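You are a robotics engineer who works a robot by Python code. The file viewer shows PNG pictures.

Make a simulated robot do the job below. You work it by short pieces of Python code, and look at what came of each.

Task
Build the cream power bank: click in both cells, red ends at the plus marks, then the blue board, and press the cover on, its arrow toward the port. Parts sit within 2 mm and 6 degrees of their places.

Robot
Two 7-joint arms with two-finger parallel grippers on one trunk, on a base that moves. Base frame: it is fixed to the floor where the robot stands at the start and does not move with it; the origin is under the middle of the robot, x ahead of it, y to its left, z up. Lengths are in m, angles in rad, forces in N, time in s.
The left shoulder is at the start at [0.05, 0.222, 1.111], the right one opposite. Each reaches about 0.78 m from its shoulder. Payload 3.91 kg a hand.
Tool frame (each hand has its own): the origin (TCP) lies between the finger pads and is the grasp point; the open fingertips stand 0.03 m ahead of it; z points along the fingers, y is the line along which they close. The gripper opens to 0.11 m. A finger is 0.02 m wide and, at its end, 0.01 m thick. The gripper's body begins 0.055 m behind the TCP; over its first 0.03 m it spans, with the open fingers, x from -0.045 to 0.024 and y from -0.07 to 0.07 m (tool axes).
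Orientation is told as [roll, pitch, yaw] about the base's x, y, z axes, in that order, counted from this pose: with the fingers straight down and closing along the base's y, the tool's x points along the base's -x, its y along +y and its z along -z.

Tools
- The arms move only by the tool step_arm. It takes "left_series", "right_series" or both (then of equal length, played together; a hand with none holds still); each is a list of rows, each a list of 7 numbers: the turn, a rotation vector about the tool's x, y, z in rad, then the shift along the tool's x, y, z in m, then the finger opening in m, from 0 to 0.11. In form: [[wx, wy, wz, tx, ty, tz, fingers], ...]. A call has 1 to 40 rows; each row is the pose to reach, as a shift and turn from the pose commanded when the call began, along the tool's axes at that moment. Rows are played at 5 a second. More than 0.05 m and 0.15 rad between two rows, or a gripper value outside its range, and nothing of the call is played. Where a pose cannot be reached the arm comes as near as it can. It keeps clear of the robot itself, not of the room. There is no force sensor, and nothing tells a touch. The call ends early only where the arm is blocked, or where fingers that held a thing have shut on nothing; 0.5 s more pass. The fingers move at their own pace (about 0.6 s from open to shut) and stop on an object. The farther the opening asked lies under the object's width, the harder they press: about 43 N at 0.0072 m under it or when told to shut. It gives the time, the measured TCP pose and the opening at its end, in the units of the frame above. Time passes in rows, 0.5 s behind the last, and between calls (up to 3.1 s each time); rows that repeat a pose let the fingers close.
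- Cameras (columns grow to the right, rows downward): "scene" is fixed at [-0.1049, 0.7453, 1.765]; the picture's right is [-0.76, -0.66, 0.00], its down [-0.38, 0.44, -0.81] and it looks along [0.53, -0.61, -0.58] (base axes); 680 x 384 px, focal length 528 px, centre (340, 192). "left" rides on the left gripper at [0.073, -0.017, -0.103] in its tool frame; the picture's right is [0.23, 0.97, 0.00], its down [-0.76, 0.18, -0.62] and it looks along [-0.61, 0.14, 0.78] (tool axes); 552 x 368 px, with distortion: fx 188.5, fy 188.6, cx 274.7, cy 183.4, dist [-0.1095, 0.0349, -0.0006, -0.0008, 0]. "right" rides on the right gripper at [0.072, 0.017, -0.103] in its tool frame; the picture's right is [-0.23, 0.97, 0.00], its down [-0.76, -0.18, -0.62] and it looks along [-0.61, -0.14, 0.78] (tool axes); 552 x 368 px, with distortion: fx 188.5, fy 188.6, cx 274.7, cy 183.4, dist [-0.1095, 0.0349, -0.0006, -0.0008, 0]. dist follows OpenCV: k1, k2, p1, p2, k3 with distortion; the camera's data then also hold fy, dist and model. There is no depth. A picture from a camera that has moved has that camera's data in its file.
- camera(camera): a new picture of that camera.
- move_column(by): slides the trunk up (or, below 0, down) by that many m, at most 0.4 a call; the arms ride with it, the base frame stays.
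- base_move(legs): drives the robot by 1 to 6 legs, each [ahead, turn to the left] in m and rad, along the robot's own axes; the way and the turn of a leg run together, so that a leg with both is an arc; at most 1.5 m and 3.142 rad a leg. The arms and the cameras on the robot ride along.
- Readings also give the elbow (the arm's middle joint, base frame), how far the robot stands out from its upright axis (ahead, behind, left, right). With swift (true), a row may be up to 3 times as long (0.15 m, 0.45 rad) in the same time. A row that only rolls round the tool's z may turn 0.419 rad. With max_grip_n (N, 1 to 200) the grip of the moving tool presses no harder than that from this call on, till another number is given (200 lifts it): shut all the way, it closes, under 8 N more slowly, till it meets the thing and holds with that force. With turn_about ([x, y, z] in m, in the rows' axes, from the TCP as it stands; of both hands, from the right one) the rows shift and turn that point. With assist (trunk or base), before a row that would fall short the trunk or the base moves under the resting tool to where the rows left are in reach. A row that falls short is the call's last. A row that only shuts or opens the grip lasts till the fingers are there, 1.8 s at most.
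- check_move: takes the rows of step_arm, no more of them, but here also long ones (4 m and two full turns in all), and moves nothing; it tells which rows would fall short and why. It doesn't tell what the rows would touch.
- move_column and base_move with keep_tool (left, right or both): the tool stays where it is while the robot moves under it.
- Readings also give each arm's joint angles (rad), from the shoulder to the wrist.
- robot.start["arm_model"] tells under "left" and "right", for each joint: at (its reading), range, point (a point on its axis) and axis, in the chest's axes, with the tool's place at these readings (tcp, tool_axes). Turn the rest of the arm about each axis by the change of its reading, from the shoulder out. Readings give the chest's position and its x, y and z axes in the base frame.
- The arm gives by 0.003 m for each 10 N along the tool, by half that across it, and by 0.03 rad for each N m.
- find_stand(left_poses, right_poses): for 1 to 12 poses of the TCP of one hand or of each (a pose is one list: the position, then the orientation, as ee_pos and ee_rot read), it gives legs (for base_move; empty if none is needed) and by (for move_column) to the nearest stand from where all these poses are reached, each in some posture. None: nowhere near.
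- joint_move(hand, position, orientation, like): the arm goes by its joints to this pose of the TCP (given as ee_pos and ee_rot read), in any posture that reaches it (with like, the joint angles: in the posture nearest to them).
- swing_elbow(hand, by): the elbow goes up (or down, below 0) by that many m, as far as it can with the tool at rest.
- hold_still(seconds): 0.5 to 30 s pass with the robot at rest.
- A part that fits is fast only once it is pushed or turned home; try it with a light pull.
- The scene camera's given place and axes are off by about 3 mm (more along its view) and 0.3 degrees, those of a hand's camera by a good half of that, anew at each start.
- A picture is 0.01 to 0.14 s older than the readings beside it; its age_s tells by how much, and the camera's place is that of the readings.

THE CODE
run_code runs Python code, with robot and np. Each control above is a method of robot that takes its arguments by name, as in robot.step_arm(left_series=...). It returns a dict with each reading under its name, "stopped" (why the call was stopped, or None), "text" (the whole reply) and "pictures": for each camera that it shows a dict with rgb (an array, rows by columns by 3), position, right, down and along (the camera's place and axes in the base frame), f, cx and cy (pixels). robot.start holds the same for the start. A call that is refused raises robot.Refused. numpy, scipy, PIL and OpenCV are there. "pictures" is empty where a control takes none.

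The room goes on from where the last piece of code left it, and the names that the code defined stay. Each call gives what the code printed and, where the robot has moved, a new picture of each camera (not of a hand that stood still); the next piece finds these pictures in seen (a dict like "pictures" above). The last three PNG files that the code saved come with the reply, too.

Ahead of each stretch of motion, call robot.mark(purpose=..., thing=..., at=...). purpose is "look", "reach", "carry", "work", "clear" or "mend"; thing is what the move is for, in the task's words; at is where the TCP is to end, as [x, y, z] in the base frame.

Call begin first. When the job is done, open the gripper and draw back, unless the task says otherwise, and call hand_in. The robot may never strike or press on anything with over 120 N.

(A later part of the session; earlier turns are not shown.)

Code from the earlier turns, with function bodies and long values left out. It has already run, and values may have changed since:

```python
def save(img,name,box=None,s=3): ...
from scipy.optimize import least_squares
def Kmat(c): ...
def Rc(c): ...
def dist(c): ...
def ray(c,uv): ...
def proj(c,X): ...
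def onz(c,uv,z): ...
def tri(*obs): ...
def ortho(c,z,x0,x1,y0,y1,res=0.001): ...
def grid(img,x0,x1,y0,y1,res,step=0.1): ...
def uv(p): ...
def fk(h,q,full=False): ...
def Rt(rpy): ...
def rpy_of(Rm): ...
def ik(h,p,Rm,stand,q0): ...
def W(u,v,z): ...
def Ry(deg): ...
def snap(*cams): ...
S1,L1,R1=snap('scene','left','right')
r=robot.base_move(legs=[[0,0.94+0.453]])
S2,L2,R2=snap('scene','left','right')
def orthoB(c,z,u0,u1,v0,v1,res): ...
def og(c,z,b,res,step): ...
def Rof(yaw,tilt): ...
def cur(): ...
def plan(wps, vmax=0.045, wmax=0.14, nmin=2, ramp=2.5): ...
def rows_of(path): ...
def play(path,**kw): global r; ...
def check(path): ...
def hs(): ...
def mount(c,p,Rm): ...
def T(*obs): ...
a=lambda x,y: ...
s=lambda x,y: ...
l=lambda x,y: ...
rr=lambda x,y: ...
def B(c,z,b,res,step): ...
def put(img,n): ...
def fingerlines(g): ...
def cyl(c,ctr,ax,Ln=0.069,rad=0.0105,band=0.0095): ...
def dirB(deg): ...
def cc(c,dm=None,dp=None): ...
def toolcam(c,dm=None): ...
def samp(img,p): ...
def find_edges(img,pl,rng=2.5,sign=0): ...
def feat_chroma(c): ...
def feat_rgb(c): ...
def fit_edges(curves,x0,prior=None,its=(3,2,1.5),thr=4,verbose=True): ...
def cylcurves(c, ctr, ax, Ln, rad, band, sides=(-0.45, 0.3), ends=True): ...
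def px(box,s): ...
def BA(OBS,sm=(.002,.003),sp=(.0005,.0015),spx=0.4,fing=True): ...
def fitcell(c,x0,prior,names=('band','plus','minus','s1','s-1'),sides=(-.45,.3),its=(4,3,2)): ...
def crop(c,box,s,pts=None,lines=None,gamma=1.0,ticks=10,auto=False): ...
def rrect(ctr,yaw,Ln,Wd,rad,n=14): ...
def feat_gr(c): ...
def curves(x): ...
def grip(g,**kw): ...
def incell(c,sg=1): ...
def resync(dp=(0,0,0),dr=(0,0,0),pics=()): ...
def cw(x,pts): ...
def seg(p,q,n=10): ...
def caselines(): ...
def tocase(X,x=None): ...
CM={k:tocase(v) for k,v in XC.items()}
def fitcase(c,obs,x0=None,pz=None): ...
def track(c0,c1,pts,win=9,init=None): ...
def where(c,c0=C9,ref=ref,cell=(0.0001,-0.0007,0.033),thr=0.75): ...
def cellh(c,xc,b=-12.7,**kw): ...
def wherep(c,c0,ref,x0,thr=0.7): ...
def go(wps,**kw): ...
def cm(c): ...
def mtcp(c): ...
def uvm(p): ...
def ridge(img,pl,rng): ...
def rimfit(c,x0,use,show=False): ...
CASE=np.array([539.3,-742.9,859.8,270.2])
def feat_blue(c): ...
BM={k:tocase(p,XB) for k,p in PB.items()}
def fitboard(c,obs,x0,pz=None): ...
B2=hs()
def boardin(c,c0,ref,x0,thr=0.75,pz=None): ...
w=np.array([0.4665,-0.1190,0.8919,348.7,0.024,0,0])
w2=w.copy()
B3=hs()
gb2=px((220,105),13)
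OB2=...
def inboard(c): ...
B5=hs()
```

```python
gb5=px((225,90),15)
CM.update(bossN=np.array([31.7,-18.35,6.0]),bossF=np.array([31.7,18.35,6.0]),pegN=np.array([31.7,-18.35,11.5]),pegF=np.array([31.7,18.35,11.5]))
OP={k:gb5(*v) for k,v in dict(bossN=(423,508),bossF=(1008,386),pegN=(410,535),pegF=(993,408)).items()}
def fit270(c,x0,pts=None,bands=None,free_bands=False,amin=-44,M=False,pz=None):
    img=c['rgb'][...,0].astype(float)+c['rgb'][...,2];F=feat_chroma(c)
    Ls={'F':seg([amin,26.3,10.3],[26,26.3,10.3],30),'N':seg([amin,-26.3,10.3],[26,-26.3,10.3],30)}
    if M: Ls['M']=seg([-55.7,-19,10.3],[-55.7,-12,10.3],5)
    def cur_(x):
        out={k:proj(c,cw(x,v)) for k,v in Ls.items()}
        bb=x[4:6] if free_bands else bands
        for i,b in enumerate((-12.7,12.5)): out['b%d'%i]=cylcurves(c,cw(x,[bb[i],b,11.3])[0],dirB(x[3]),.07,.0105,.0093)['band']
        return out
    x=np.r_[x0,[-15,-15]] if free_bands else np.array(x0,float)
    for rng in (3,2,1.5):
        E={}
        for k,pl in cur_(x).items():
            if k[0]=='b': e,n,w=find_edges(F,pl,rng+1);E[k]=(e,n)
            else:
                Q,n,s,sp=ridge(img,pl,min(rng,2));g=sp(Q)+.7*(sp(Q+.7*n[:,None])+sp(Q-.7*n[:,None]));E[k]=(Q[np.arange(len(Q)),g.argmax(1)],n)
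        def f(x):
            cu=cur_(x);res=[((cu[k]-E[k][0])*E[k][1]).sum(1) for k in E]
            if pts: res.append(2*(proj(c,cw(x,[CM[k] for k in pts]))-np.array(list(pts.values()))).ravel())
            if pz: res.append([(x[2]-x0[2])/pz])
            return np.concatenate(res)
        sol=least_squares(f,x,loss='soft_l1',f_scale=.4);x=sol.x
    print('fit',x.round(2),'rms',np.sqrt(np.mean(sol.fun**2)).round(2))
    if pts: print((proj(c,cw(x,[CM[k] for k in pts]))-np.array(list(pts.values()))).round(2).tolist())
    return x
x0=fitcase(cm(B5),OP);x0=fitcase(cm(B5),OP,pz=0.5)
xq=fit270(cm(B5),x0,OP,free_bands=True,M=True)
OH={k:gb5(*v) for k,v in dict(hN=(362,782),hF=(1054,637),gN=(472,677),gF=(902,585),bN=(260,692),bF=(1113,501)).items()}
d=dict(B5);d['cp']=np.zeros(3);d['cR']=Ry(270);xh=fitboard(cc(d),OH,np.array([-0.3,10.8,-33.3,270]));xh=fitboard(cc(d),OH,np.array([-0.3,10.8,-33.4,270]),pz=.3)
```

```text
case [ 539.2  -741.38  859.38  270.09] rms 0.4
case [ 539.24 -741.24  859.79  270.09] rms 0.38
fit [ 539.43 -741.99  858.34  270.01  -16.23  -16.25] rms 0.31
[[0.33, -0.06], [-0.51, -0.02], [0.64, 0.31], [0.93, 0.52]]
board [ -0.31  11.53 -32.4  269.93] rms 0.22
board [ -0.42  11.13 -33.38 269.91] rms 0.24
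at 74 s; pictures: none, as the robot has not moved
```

```python
go([(0.5397,-0.7847,0.92,270.0),(0.5397,-0.7847,0.9075,270.0)],vmax=0.012);B6=hs();print(mtcp(B6))
x6=fit270(cm(B6),xq[:4],bands=xq[4:6],amin=-44)
c=cm(B6);hole=lambda c,xc,h=(-0.35,11.3,-32.9):tocase(c['cp']+c['cR']@Ry(270).T@W(*np.array(h)*1e-3),xc).round(2)
print('holes in case',hole(c,x6))
put(crop(B6,(225,100,320,165),15,gamma=.7,auto=True),'b.png')
put(crop(B6,(225,100,320,165),15,gamma=.7,auto=True,pts=proj(c,cw(x6,[CM[k] for k in OP]))),'a.png')
```

```text
t 75.9 stopped None cmd [  0.5397  -0.7847   0.9075 270.       0.       0.       0.    ] err mm uvz [-0.6 -1.4  1.6] rot mrad [-1.   1.   6.9] gap 0.0139 q [1.569, 2.203, -1.625, 1.204, -1.552, 1.52, -2.044] chest [0.2039, -0.0985, 1.1136]
(array([ 540.2, -784.8,  908.1]), array([ 539.1, -786.1,  909.1]))
fit [ 539.73 -742.81  859.57  270.19] rms 0.12
holes in case [30.62 -0.58 15.02]
at 76 s; pictures: scene, right, b.png, a.png
```

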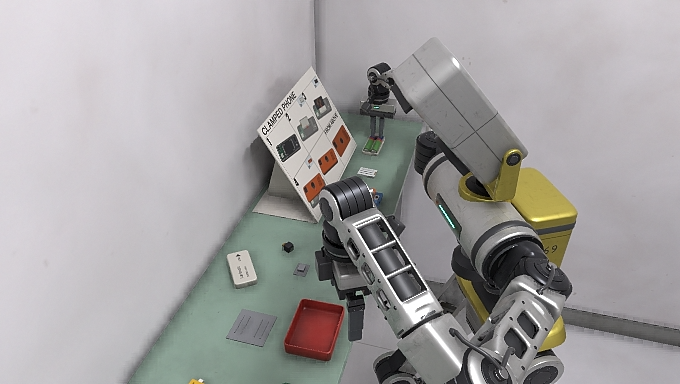

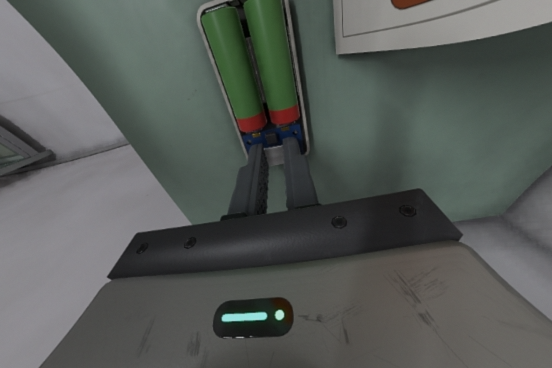

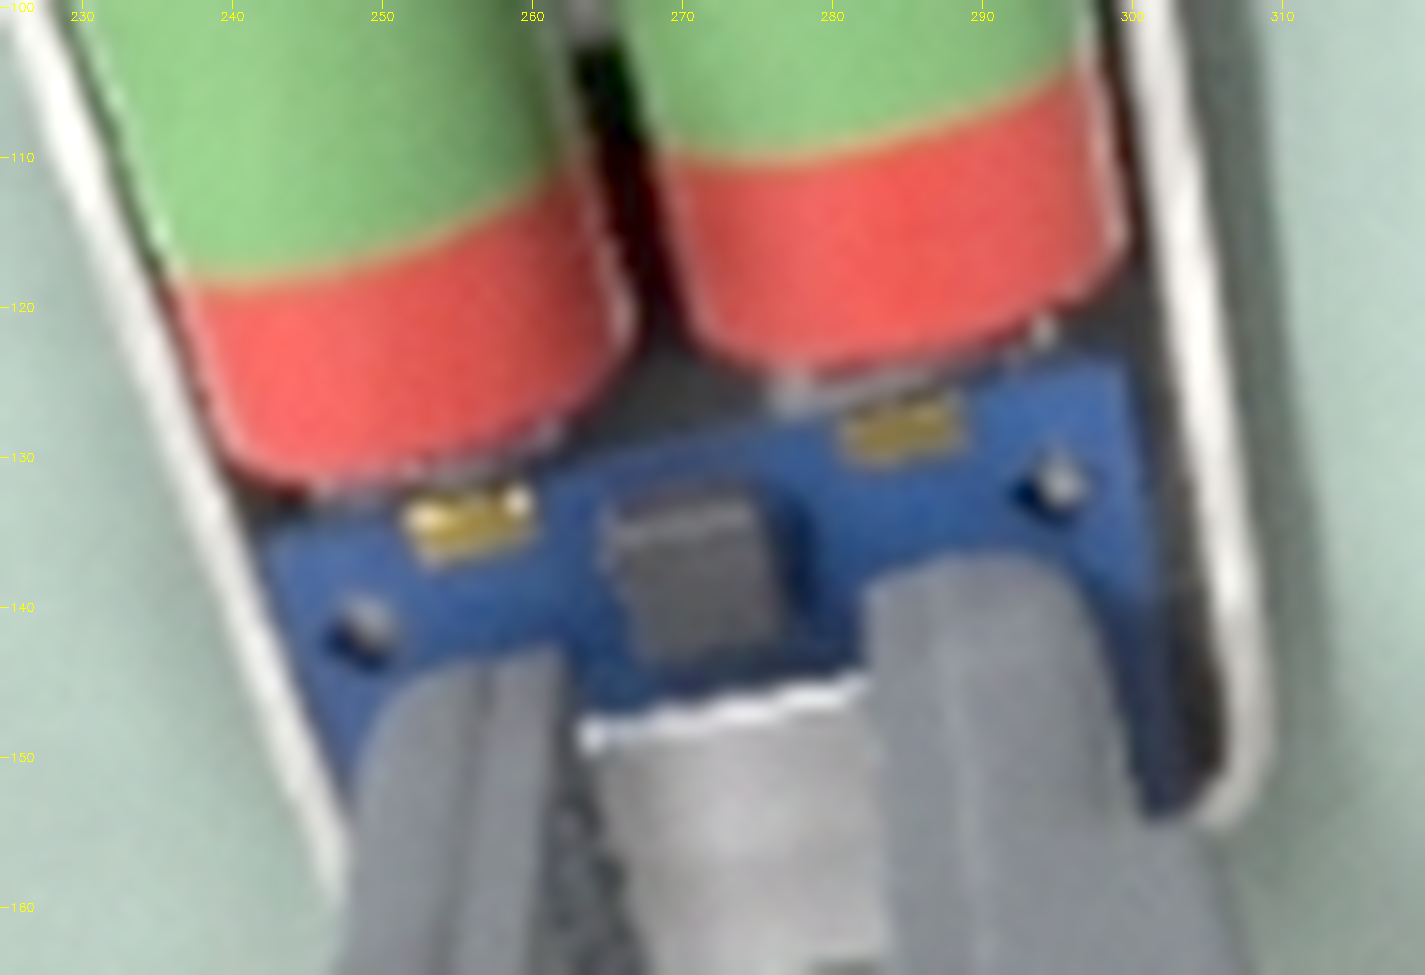

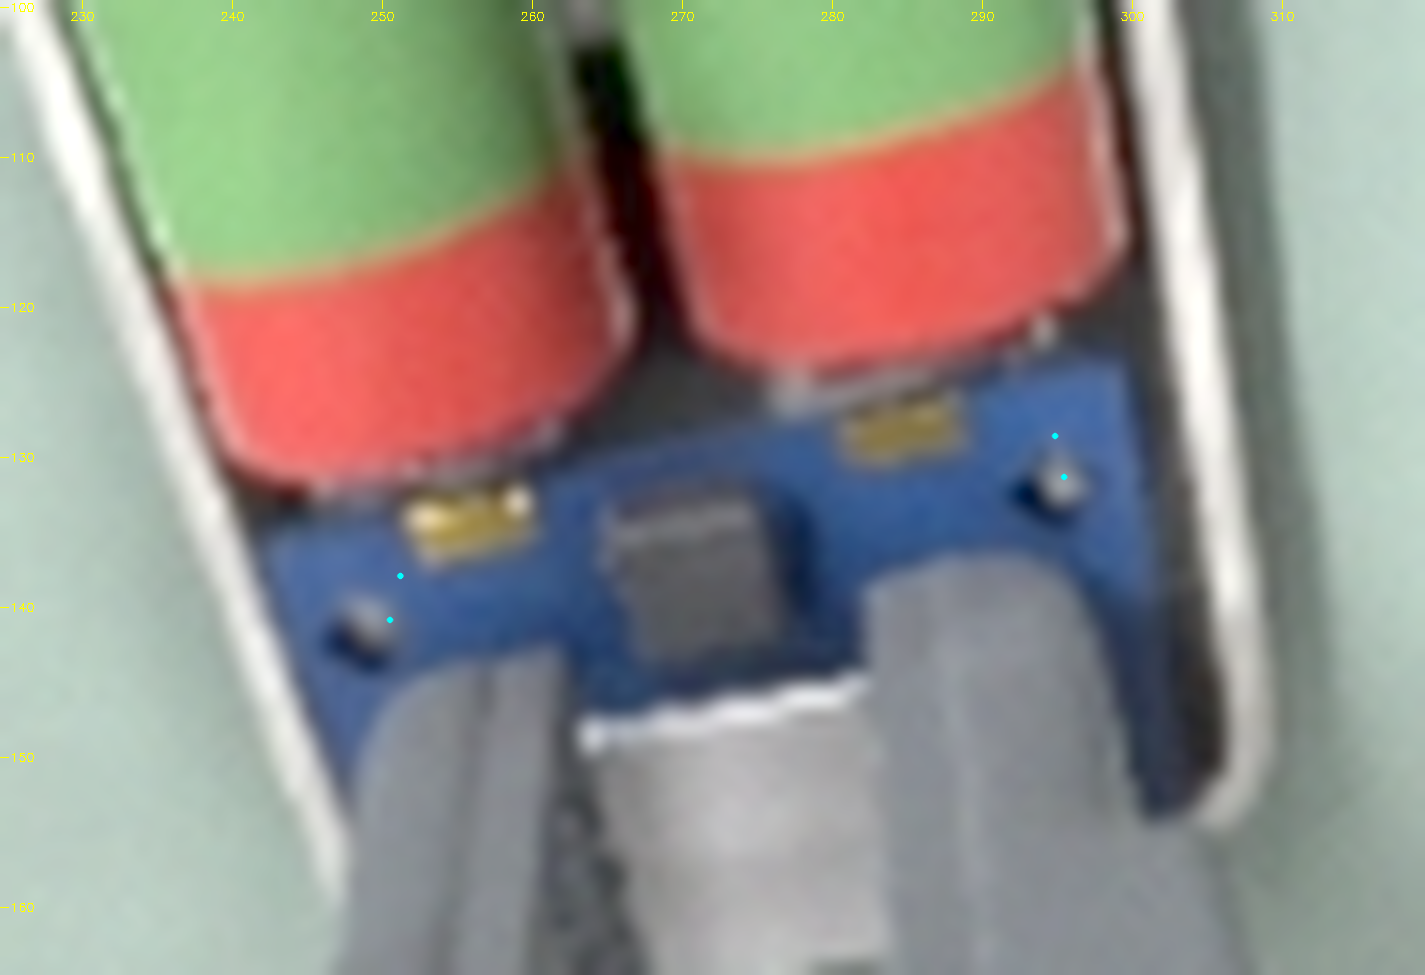

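```python
play(np.array([[0.5399,-0.7857,0.9068,270,0,0,0],[0.5399,-0.7857,0.9050,270,0,0,0],[0.5399,-0.7857,0.9030,270,0,0,0]]));B7=hs();print(mtcp(B7))
c=cm(B7);x7=fit270(c,x6,bands=xq[4:6]);print('holes in case',hole(c,x7))
put(crop(B7,(225,100,320,175),15,gamma=.7,auto=True),'b.png')
```

```text
t 77.0 stopped None cmd [  0.5399  -0.7857   0.903  270.       0.       0.       0.    ] err mm uvz [0.6 0.1 1.3] rot mrad [-2.   2.   6.9] gap 0.0139 q [1.576, 2.199, -1.642, 1.197, -1.55, 1.506, -2.049] chest [0.2038, -0.0985, 1.1136]
(array([ 540.3, -785.6,  903.7]), array([ 540.5, -785.6,  904.3]))
fit [ 539.24 -742.85  859.94  270.15] rms 0.1
holes in case [31.62  0.08 10.14]
at 77 s; pictures: scene, right, b.png
```

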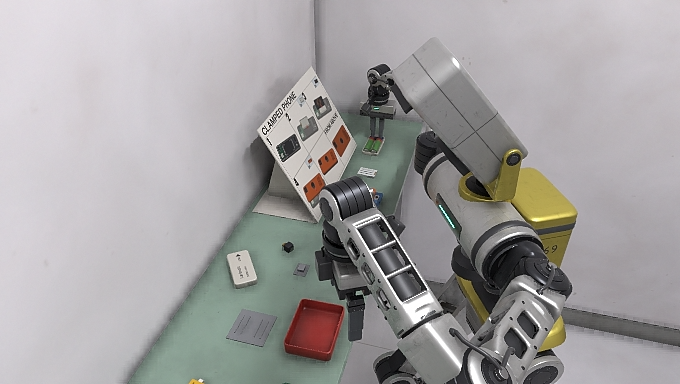

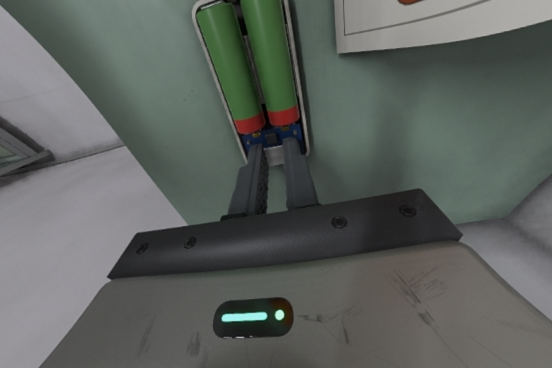

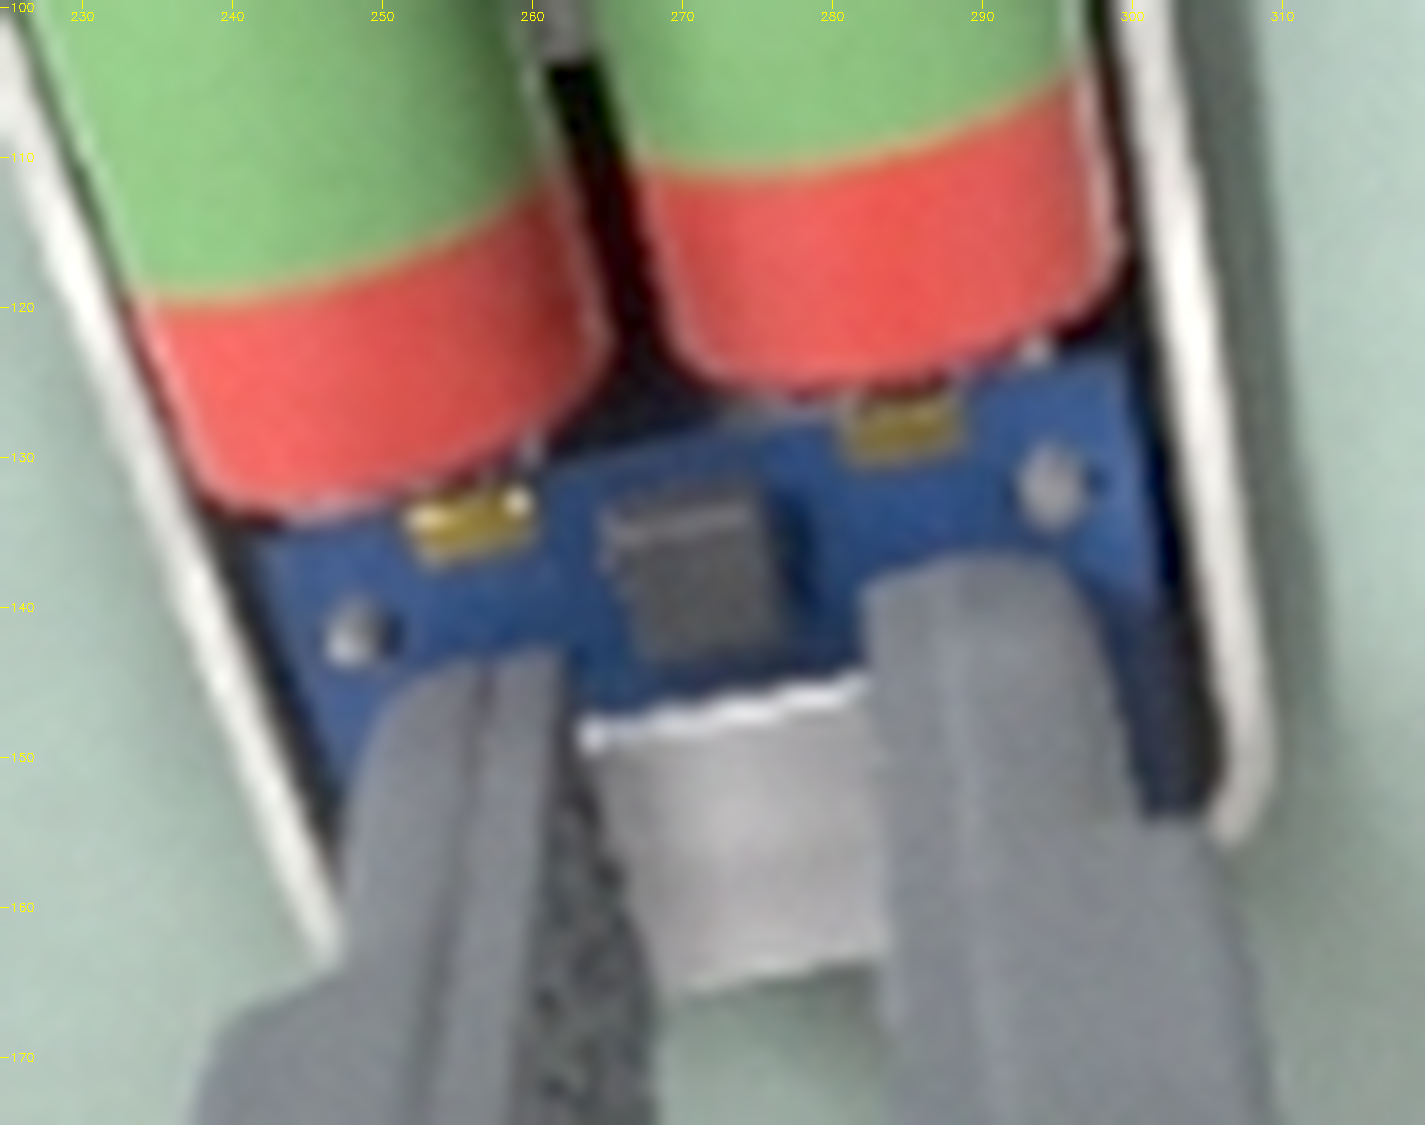

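```python
robot.mark(purpose='work',thing='blue board',at=list(W(0.5397,-0.7857,0.9005)))
go([(0.5397,-0.7857,0.8945)],vmax=0.005);B8=hs();print(mtcp(B8))
c=cm(B8);x8=fit270(c,x7+[0,0,-6,0],bands=xq[4:6]);print('holes in case',hole(c,x8))
put(crop(B8,(225,100,320,175),15,gamma=.7,auto=True),'b.png')
```

```text
t 78.0 stopped None cmd [  0.5397  -0.7857   0.8945 270.       0.       0.       0.    ] err mm uvz [-0.2 -0.7  7.5] rot mrad [-6.  -4.   4.9] gap 0.0139 q [1.578, 2.197, -1.653, 1.194, -1.548, 1.496, -2.049] chest [0.2036, -0.0972, 1.1148]
(array([ 540.6, -785.3,  902.5]), array([ 539.5, -786.4,  902. ]))
fit [ 539.43 -743.02  852.76  270.14] rms 0.12
holes in case [31.54 -0.07  8.79]
at 78 s; pictures: scene, b.png
```

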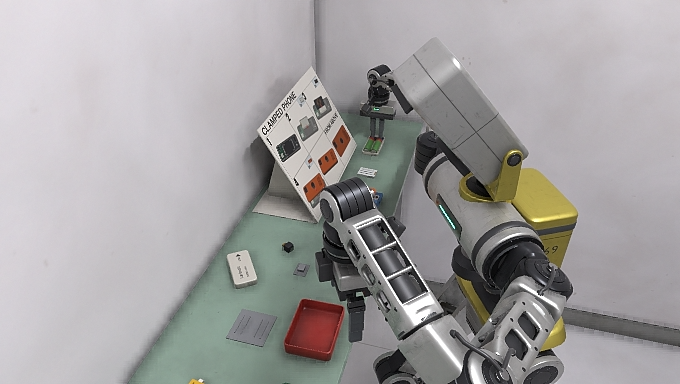

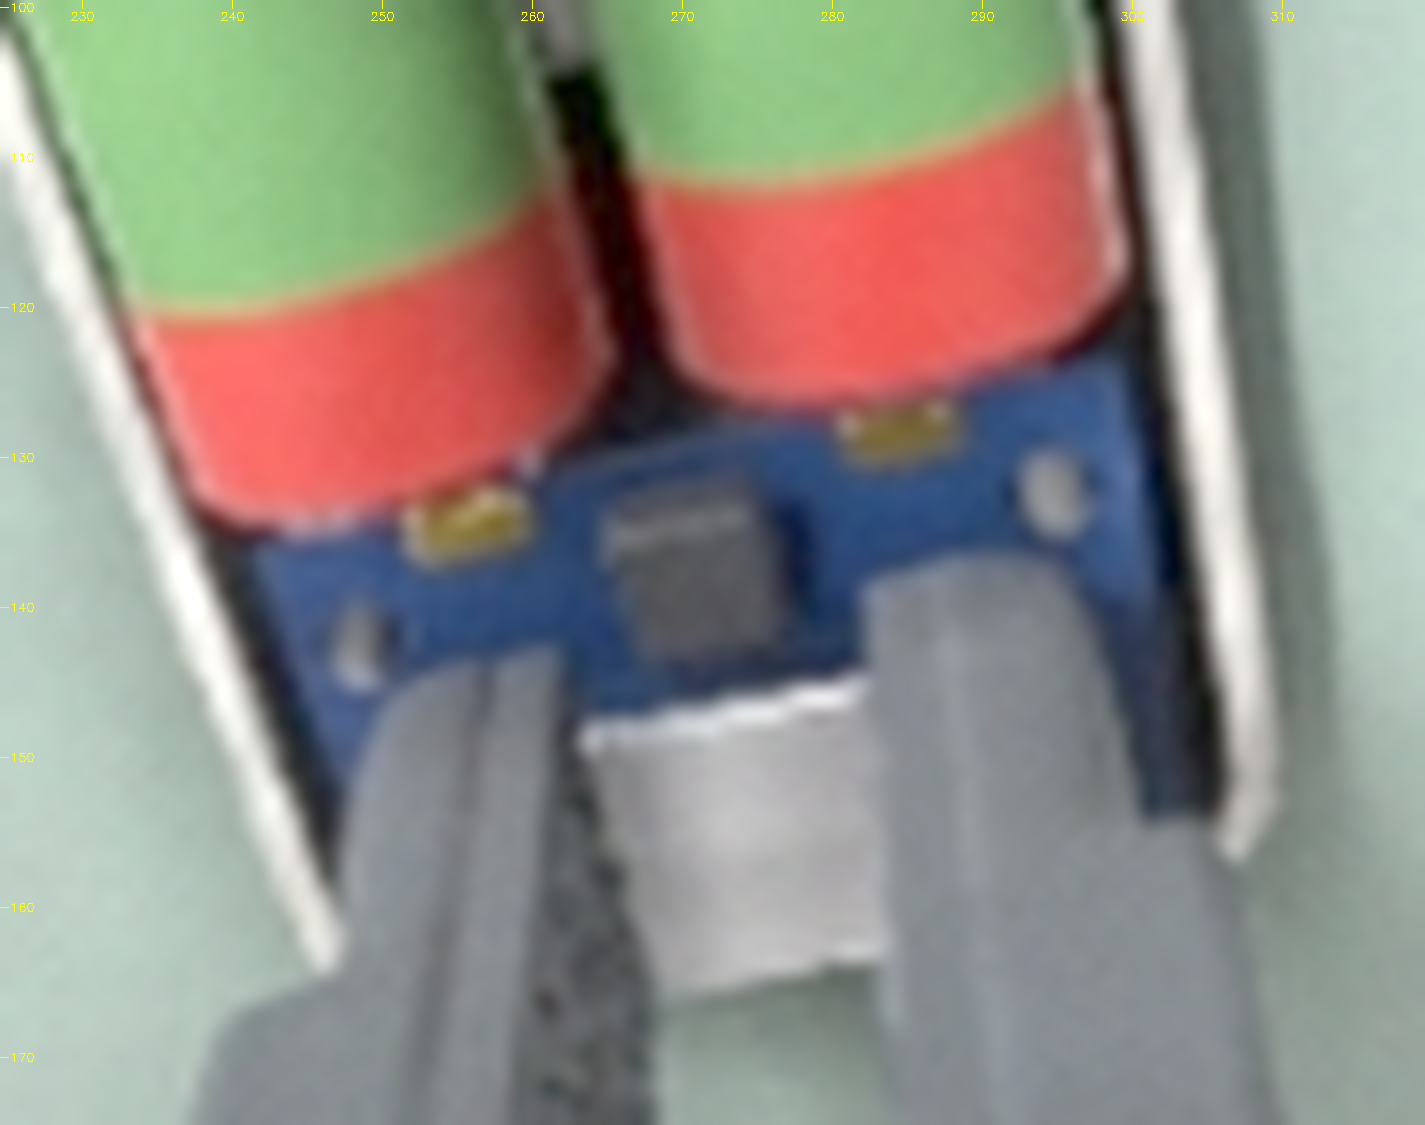

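```python
go([(0.5397,-0.7857,0.9042)],vmax=0.008);B9=hs();print(mtcp(B9))
c=cm(B9);x9b=fit270(c,x7+[0,0,2,0],bands=xq[4:6]);print('holes in case',hole(c,x9b))
put(np.hstack([crop(c,(225,100,320,175),9,gamma=.7,auto=True) for c in (B8,B9)]),'b.png')
put(np.hstack([crop(c,(180,0,350,175),5,gamma=.7,auto=True) for c in (B8,B9)]),'a.png')
```

```text
t 79.5 stopped None cmd [  0.5397  -0.7857   0.9042 270.       0.       0.       0.    ] err mm uvz [-0.1 -0.7 -1.9] rot mrad [-3.  -1.   7.9] gap 0.0139 q [1.576, 2.201, -1.63, 1.203, -1.557, 1.517, -2.046] chest [0.2037, -0.0995, 1.1094]
(array([ 540.3, -786. ,  902.5]), array([ 539.6, -786.4,  902.3]))
fit [ 539.2  -742.91  862.65  270.26] rms 0.11
holes in case [31.59 -0.07  8.62]
at 80 s; pictures: scene, b.png, a.png
```

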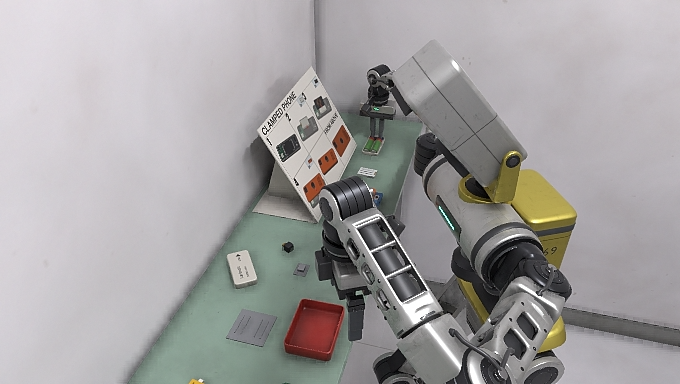

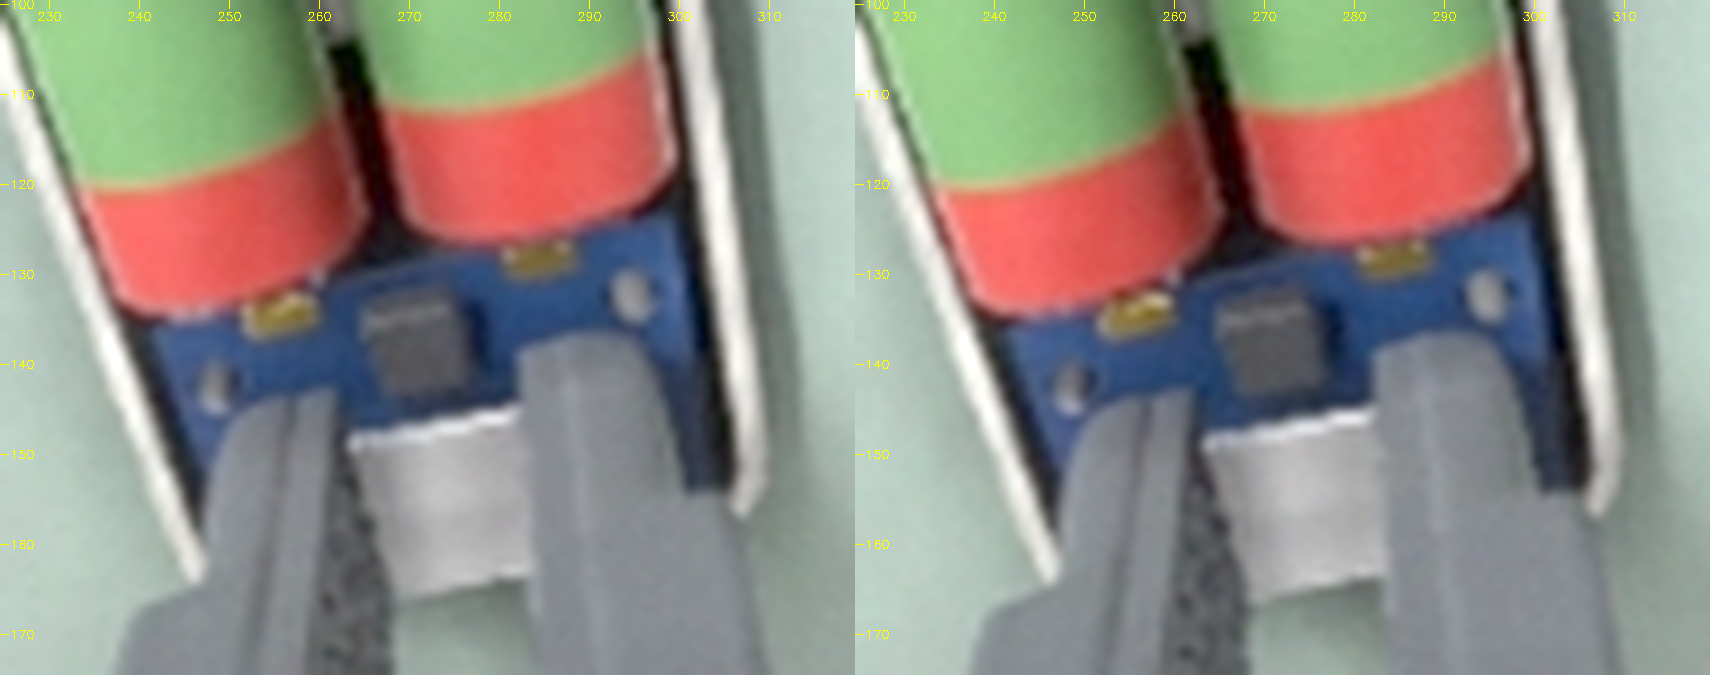

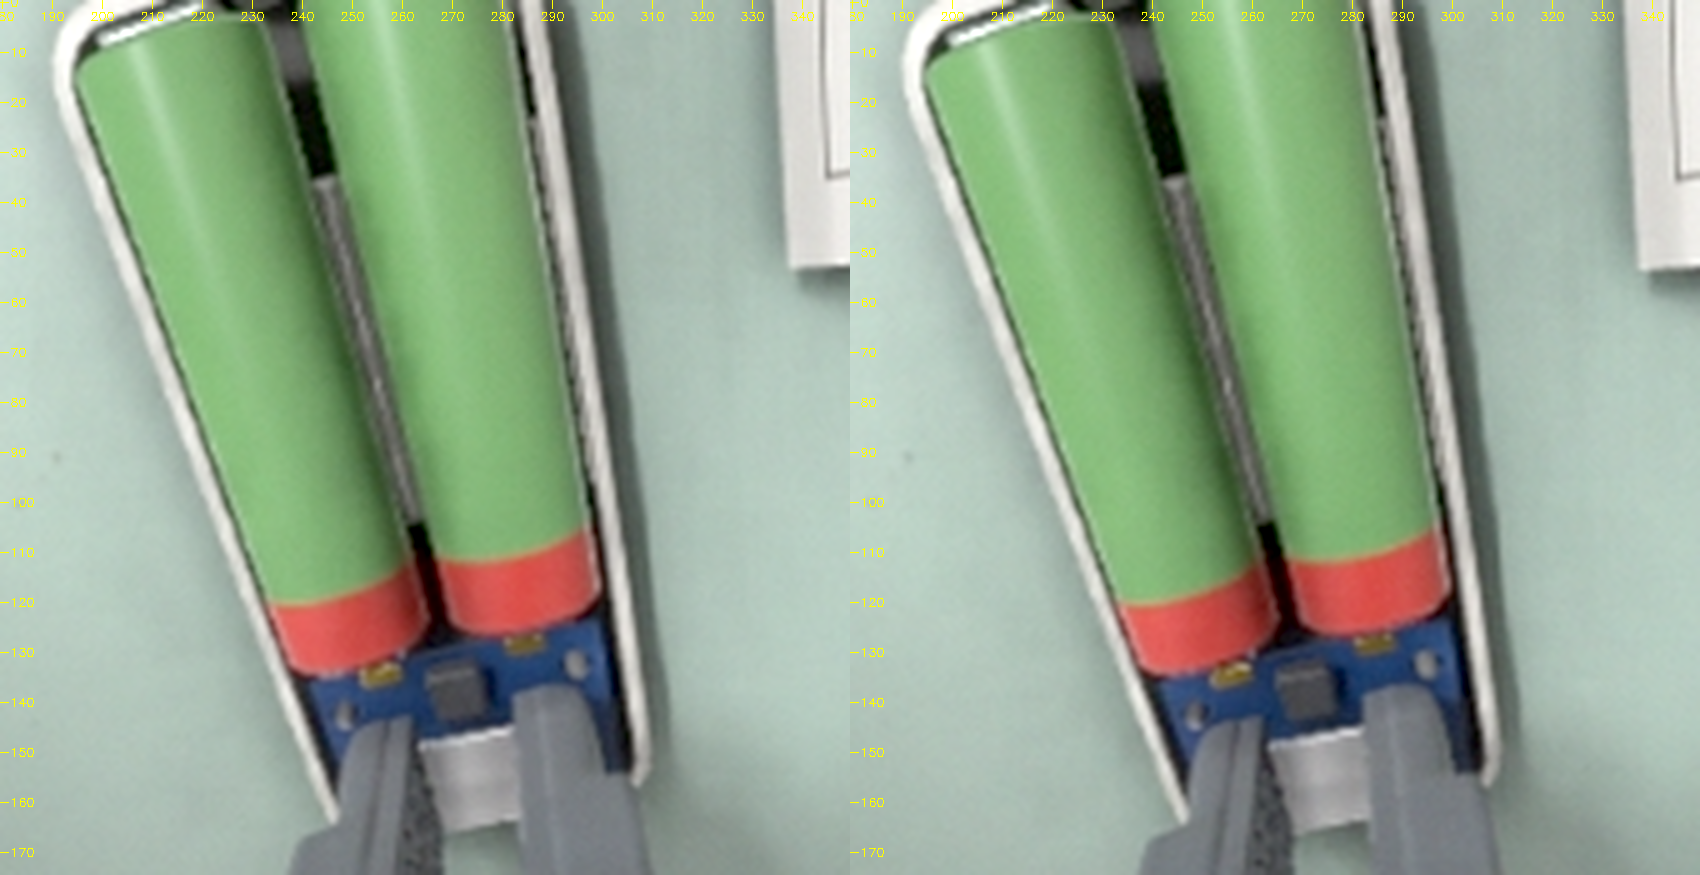

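```python
B9b=hs();print(mtcp(B9b))
bp=[(338,52.5),(345,35.5),(191,91)]
print(track(B8,B9b,bp)[0]-bp)
if abs(mtcp(B9b)[0][2]-902.5)<0.8:
    go([(0.5397,-0.7857,0.9068)],vmax=0.004)
B10=hs();print(mtcp(B10));print(track(B8,B10,bp)[0]-bp)
c=cm(B10);x10b=fit270(c,x7+[0,0,4,0],bands=xq[4:6]);print('holes in case',hole(c,x10b))
put(np.hstack([crop(c,(225,100,320,175),9,gamma=.7,auto=True) for c in (B8,B10)]),'b.png')
put(np.hstack([crop(c,(180,0,350,175),5,gamma=.7,auto=True) for c in (B8,B10)]),'a.png')
```

```text
(array([ 540.3, -786. ,  902.5]), array([ 539.6, -786.4,  902.3]))
[[0.16666667 0.33333333]
 [0.         0.33333333]
 [0.33333333 0.        ]]
t 80.5 stopped None cmd [  0.5397  -0.7857   0.9068 270.       0.       0.       0.    ] err mm uvz [ 2.4 -1.4 -0.8] rot mrad [-3.  -1.   7.9] gap 0.0139 q [1.567, 2.199, -1.618, 1.197, -1.555, 1.524, -2.047] chest [0.2037, -0.0994, 1.1097]
(array([ 539.9, -786.9,  905.9]), array([ 542.1, -787.1,  906. ]))
[[-2.66666667 -0.83333333]
 [-3.         -0.16666667]
 [ 1.         -1.66666667]]
fit [ 539.19 -742.92  865.24  270.27] rms 0.12
holes in case [31.59 -0.07  8.62]
at 81 s; pictures: scene, right, b.png, a.png
```

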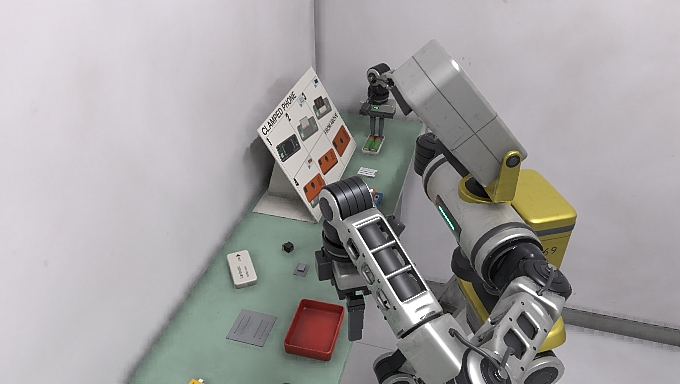

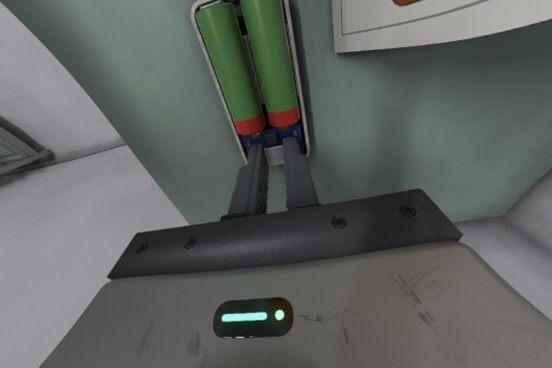

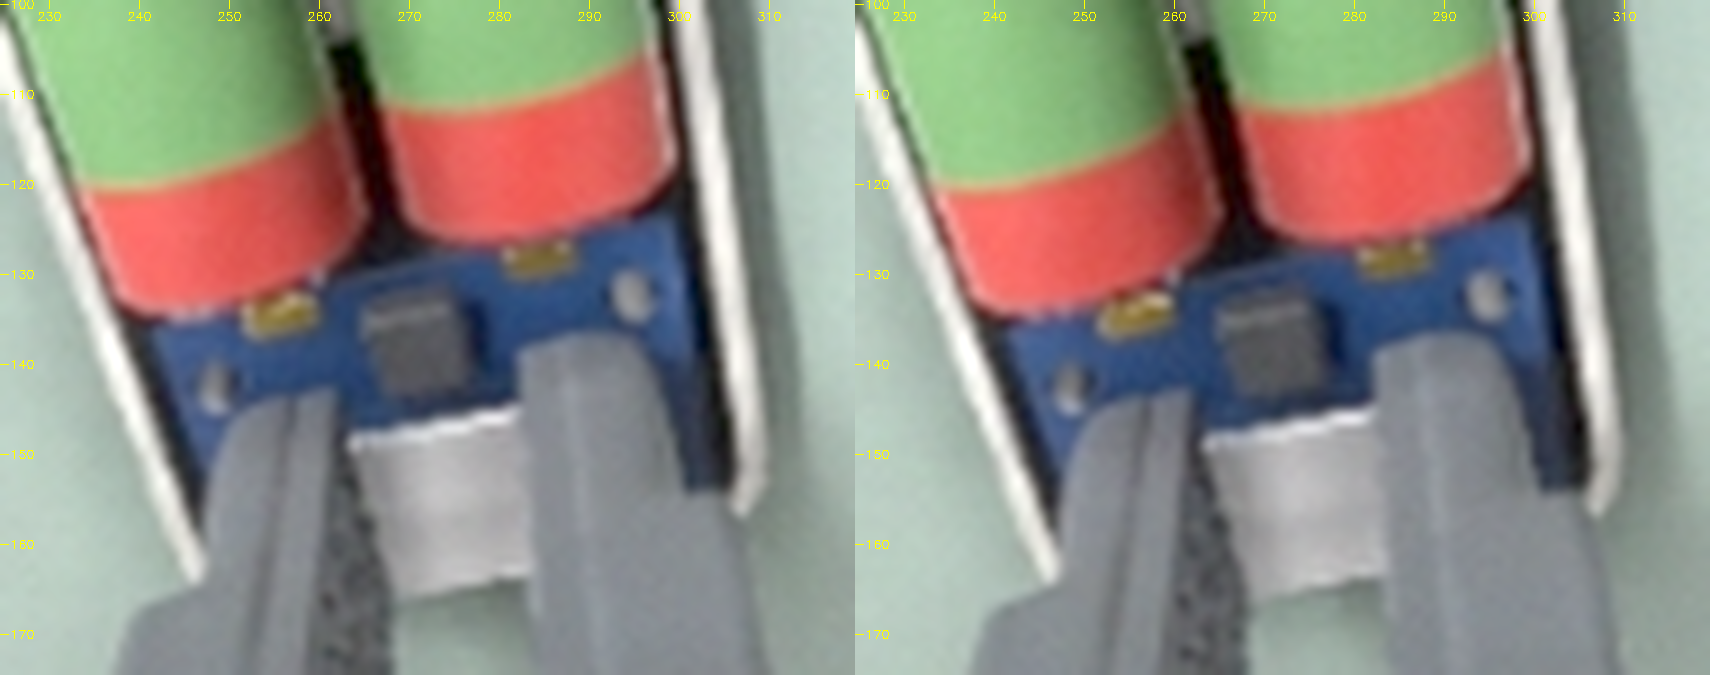

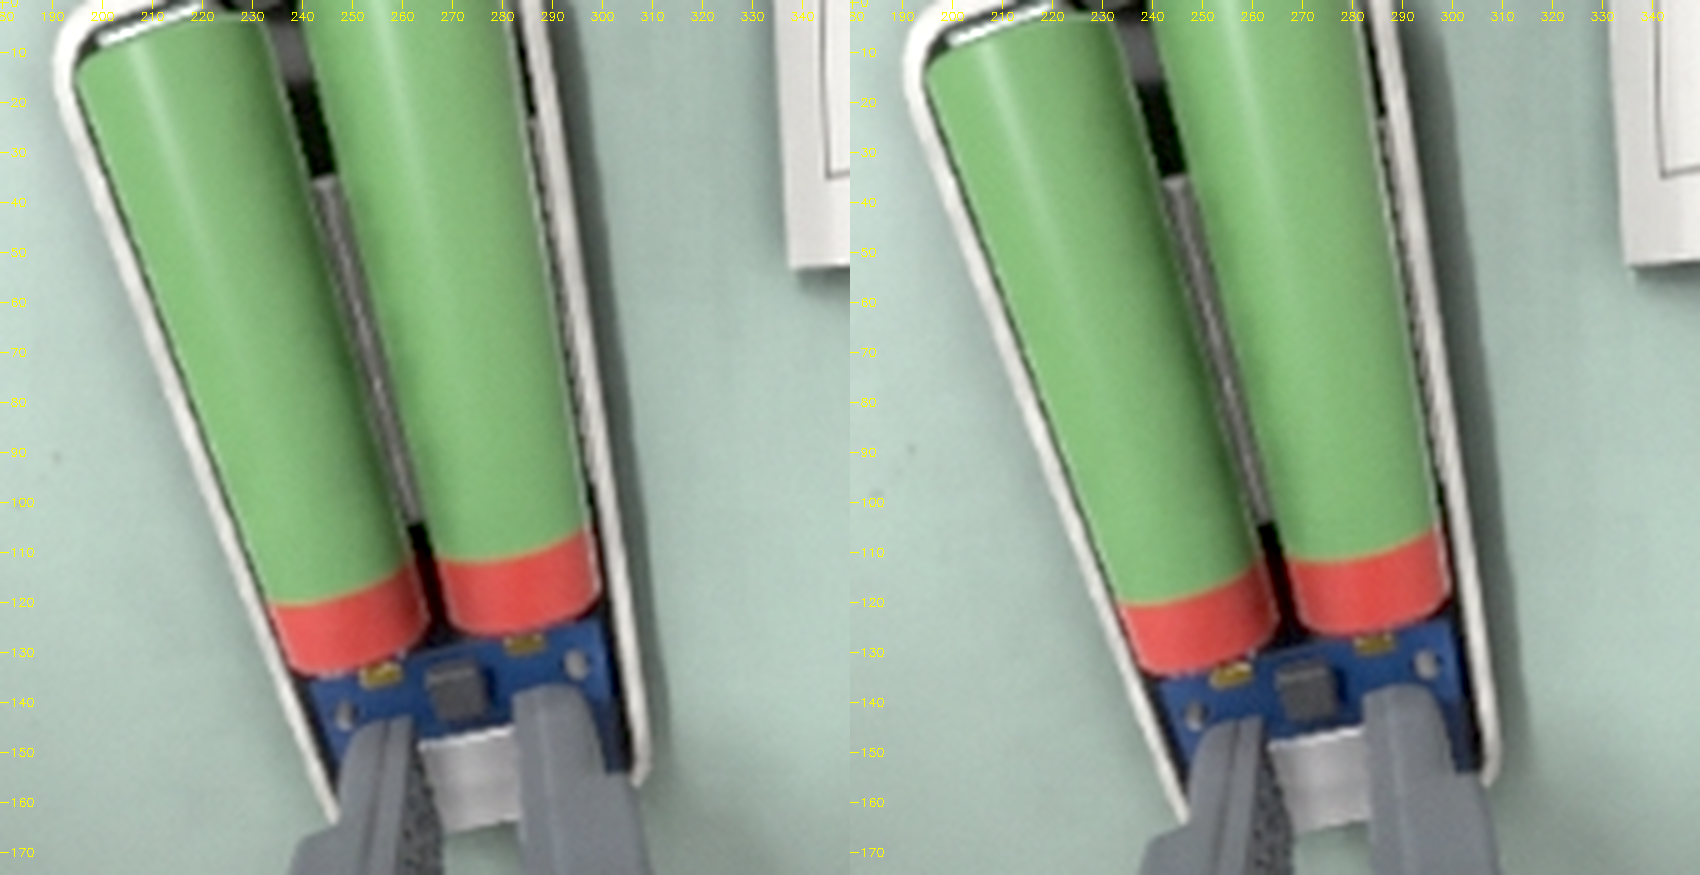

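```python
w=np.array([0.5397,-0.7857,0.9012,270,0,0,0]);w0=w.copy();w0[2]=0.9035;w2=w.copy();w2[4]=0.021
play(np.array([w0,w,w2]));B11=hs()
assert r['right_finger_gap']>0.018
go([(0.5397,-0.7857,0.9135,270,0.021)],vmax=0.015);B12=hs();print(mtcp(B12))
c=cm(B12);x12=fit270(c,np.array([539.3,-743,859.8,270.2]),bands=xq[4:6])
put(crop(B12,(225,95,320,165),15,gamma=.7,auto=True),'b.png')
```

```text
t 81.6 stopped None cmd [  0.5397  -0.7857   0.9012 270.       0.021    0.       0.    ] err mm uvz [-0.3 -1.9  0.4] rot mrad [ 0.   2.  -0.1] gap 0.021 q [1.573, 2.197, -1.635, 1.194, -1.55, 1.513, -2.044] chest [0.2036, -0.0993, 1.1097]
t 82.7 stopped None cmd [  0.5397  -0.7857   0.9135 270.       0.021    0.       0.    ] err mm uvz [ 1.5 -0.2 -0.1] rot mrad [ 0.   2.  -0.1] gap 0.021 q [1.548, 2.196, -1.592, 1.192, -1.545, 1.541, -2.042] chest [0.2036, -0.0993, 1.1097]
(array([ 540.9, -787.6,  913.8]), array([ 541.2, -785.9,  913.4]))
fit [ 538.63 -743.03  860.23  270.13] rms 0.1
at 83 s; pictures: scene, right, b.png
```

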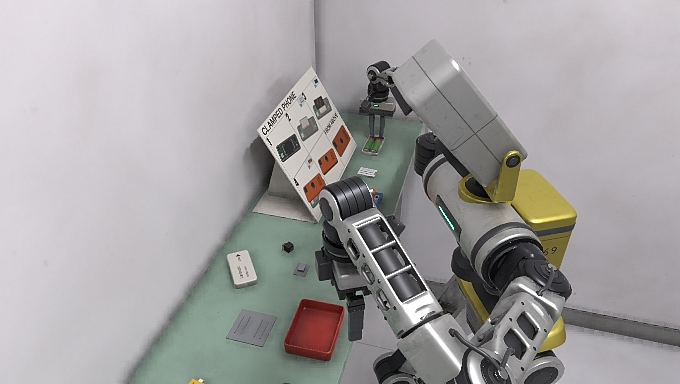

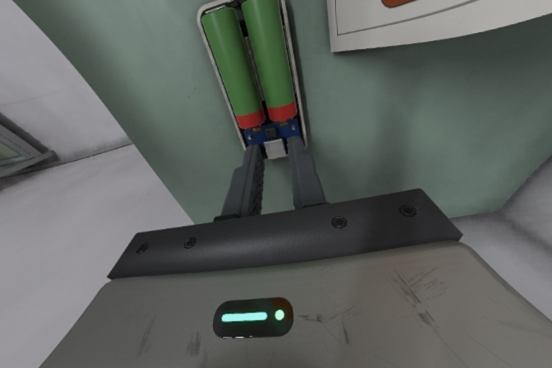

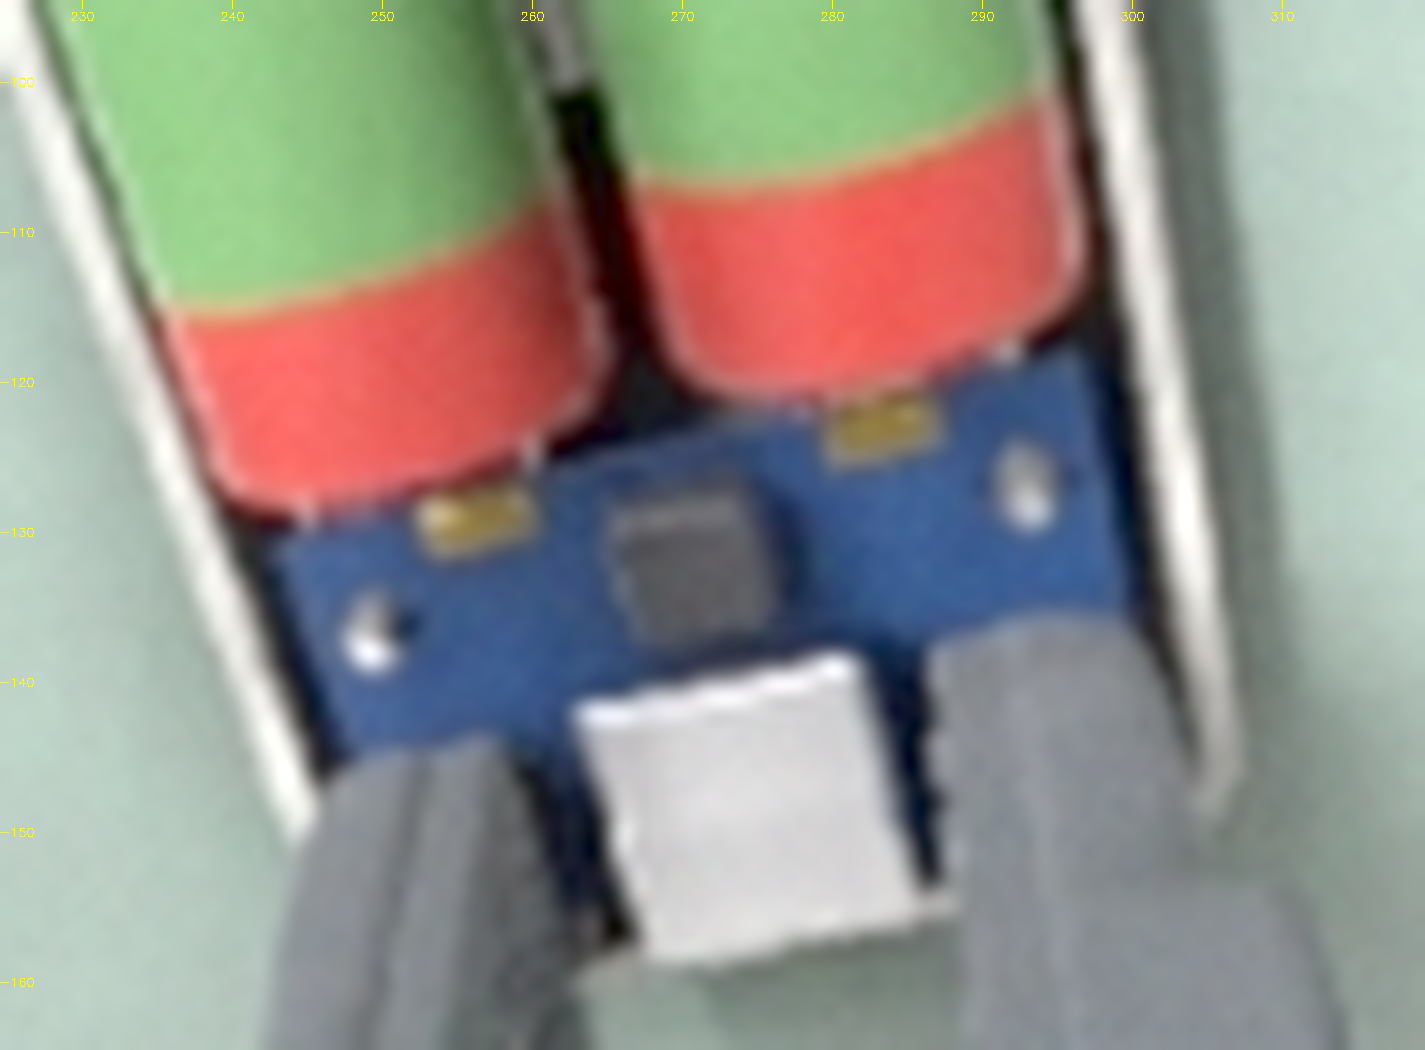

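```python
play(np.array([[0.539,-0.7845,0.9125,270,0,0,0],[0.5388,-0.784,0.911,270,0,0,0],[0.5388,-0.784,0.907,270,0,0,0],[0.5388,-0.784,0.9025,270,0,0,0],[0.5388,-0.784,0.8995,270,0,0,0]]));B13=hs();print(mtcp(B13))
c=cm(B13);x13=fit270(c,x12+[0,0,-8,0],bands=xq[4:6]);print('tcp in case',tocase(c['cp'],x13).round(2))
robot.mark(purpose='clear',thing='blue board',at=list(W(0.5397,-0.7857,0.916)))
go([(0.5392,-0.785,0.916)],vmax=0.015);B14=hs();print(mtcp(B14))
x14=fit270(cm(B14),x12,bands=xq[4:6])
gb12=px((225,95),15);O12={k:gb12(*v) for k,v in dict(gN=(476,519),gF=(882,428),p1=(572,708),p2=(858,650)).items()}
for c,x in ((B12,x12),(B13,x13),(B14,x14)):
    init=proj(cm(c),cw(x,[BM[k]+[31.6,0,8.6] for k in O12]));p,s_=track(B12,c,list(O12.values()),win=6,init=init)
    print([tocase(onz(cm(c),q,(x[2]+8.6+BM[k][2])*1e-3),x).round(2)[:2].tolist() for k,q in zip(O12,p)],s_.round(2))
put(np.hstack([crop(c,(225,95,320,165),9,gamma=.7,auto=True) for c in (B12,B14)]),'b.png')
put(np.hstack([og(c,0.876,(0.63,0.77,-0.16,-0.02),0.00025,0.02) for c in (cc(R2),L1,S1)]),'a.png')
```

```text
t 83.8 stopped None cmd [  0.5388  -0.784    0.8995 270.       0.       0.       0.    ] err mm uvz [ 1.2 -0.3  7.9] rot mrad [-5.  -4.  -2.1] gap 0.0 q [1.557, 2.204, -1.618, 1.208, -1.545, 1.513, -2.033] chest [0.2036, -0.0987, 1.1098]
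(array([ 539. , -783.3,  908.1]), array([ 540. , -784.3,  907.4]))
fit [ 537.76 -742.86  851.42  269.59] rms 0.11
tcp in case [41.13  1.34 48.08]
t 85.7 stopped None cmd [  0.5392  -0.785    0.916  270.       0.       0.       0.    ] err mm uvz [-0.7 -0.7  0.4] rot mrad [-2.   1.  -0.1] gap 0.0 q [1.532, 2.203, -1.587, 1.203, -1.536, 1.538, -2.04] chest [0.2045, -0.0993, 1.1087]
(array([ 539.2, -786.4,  915.3]), array([ 538.5, -785.7,  916.4]))
fit [ 538.58 -742.12  860.2   269.58] rms 0.09
[[27.03, -11.44], [27.04, 11.28], [35.73, -7.94], [35.92, 7.86]] [1. 1. 1. 1.]
[[26.79, -7.34], [22.55, 11.4], [32.9, -8.79], [33.36, 10.55]] [0.77 0.72 0.8  0.94]
[[26.89, -7.36], [26.85, 12.25], [35.69, -7.78], [35.47, 7.56]] [0.82 0.71 0.92 0.9 ]
at 86 s; pictures: scene, right, b.png, a.png
```

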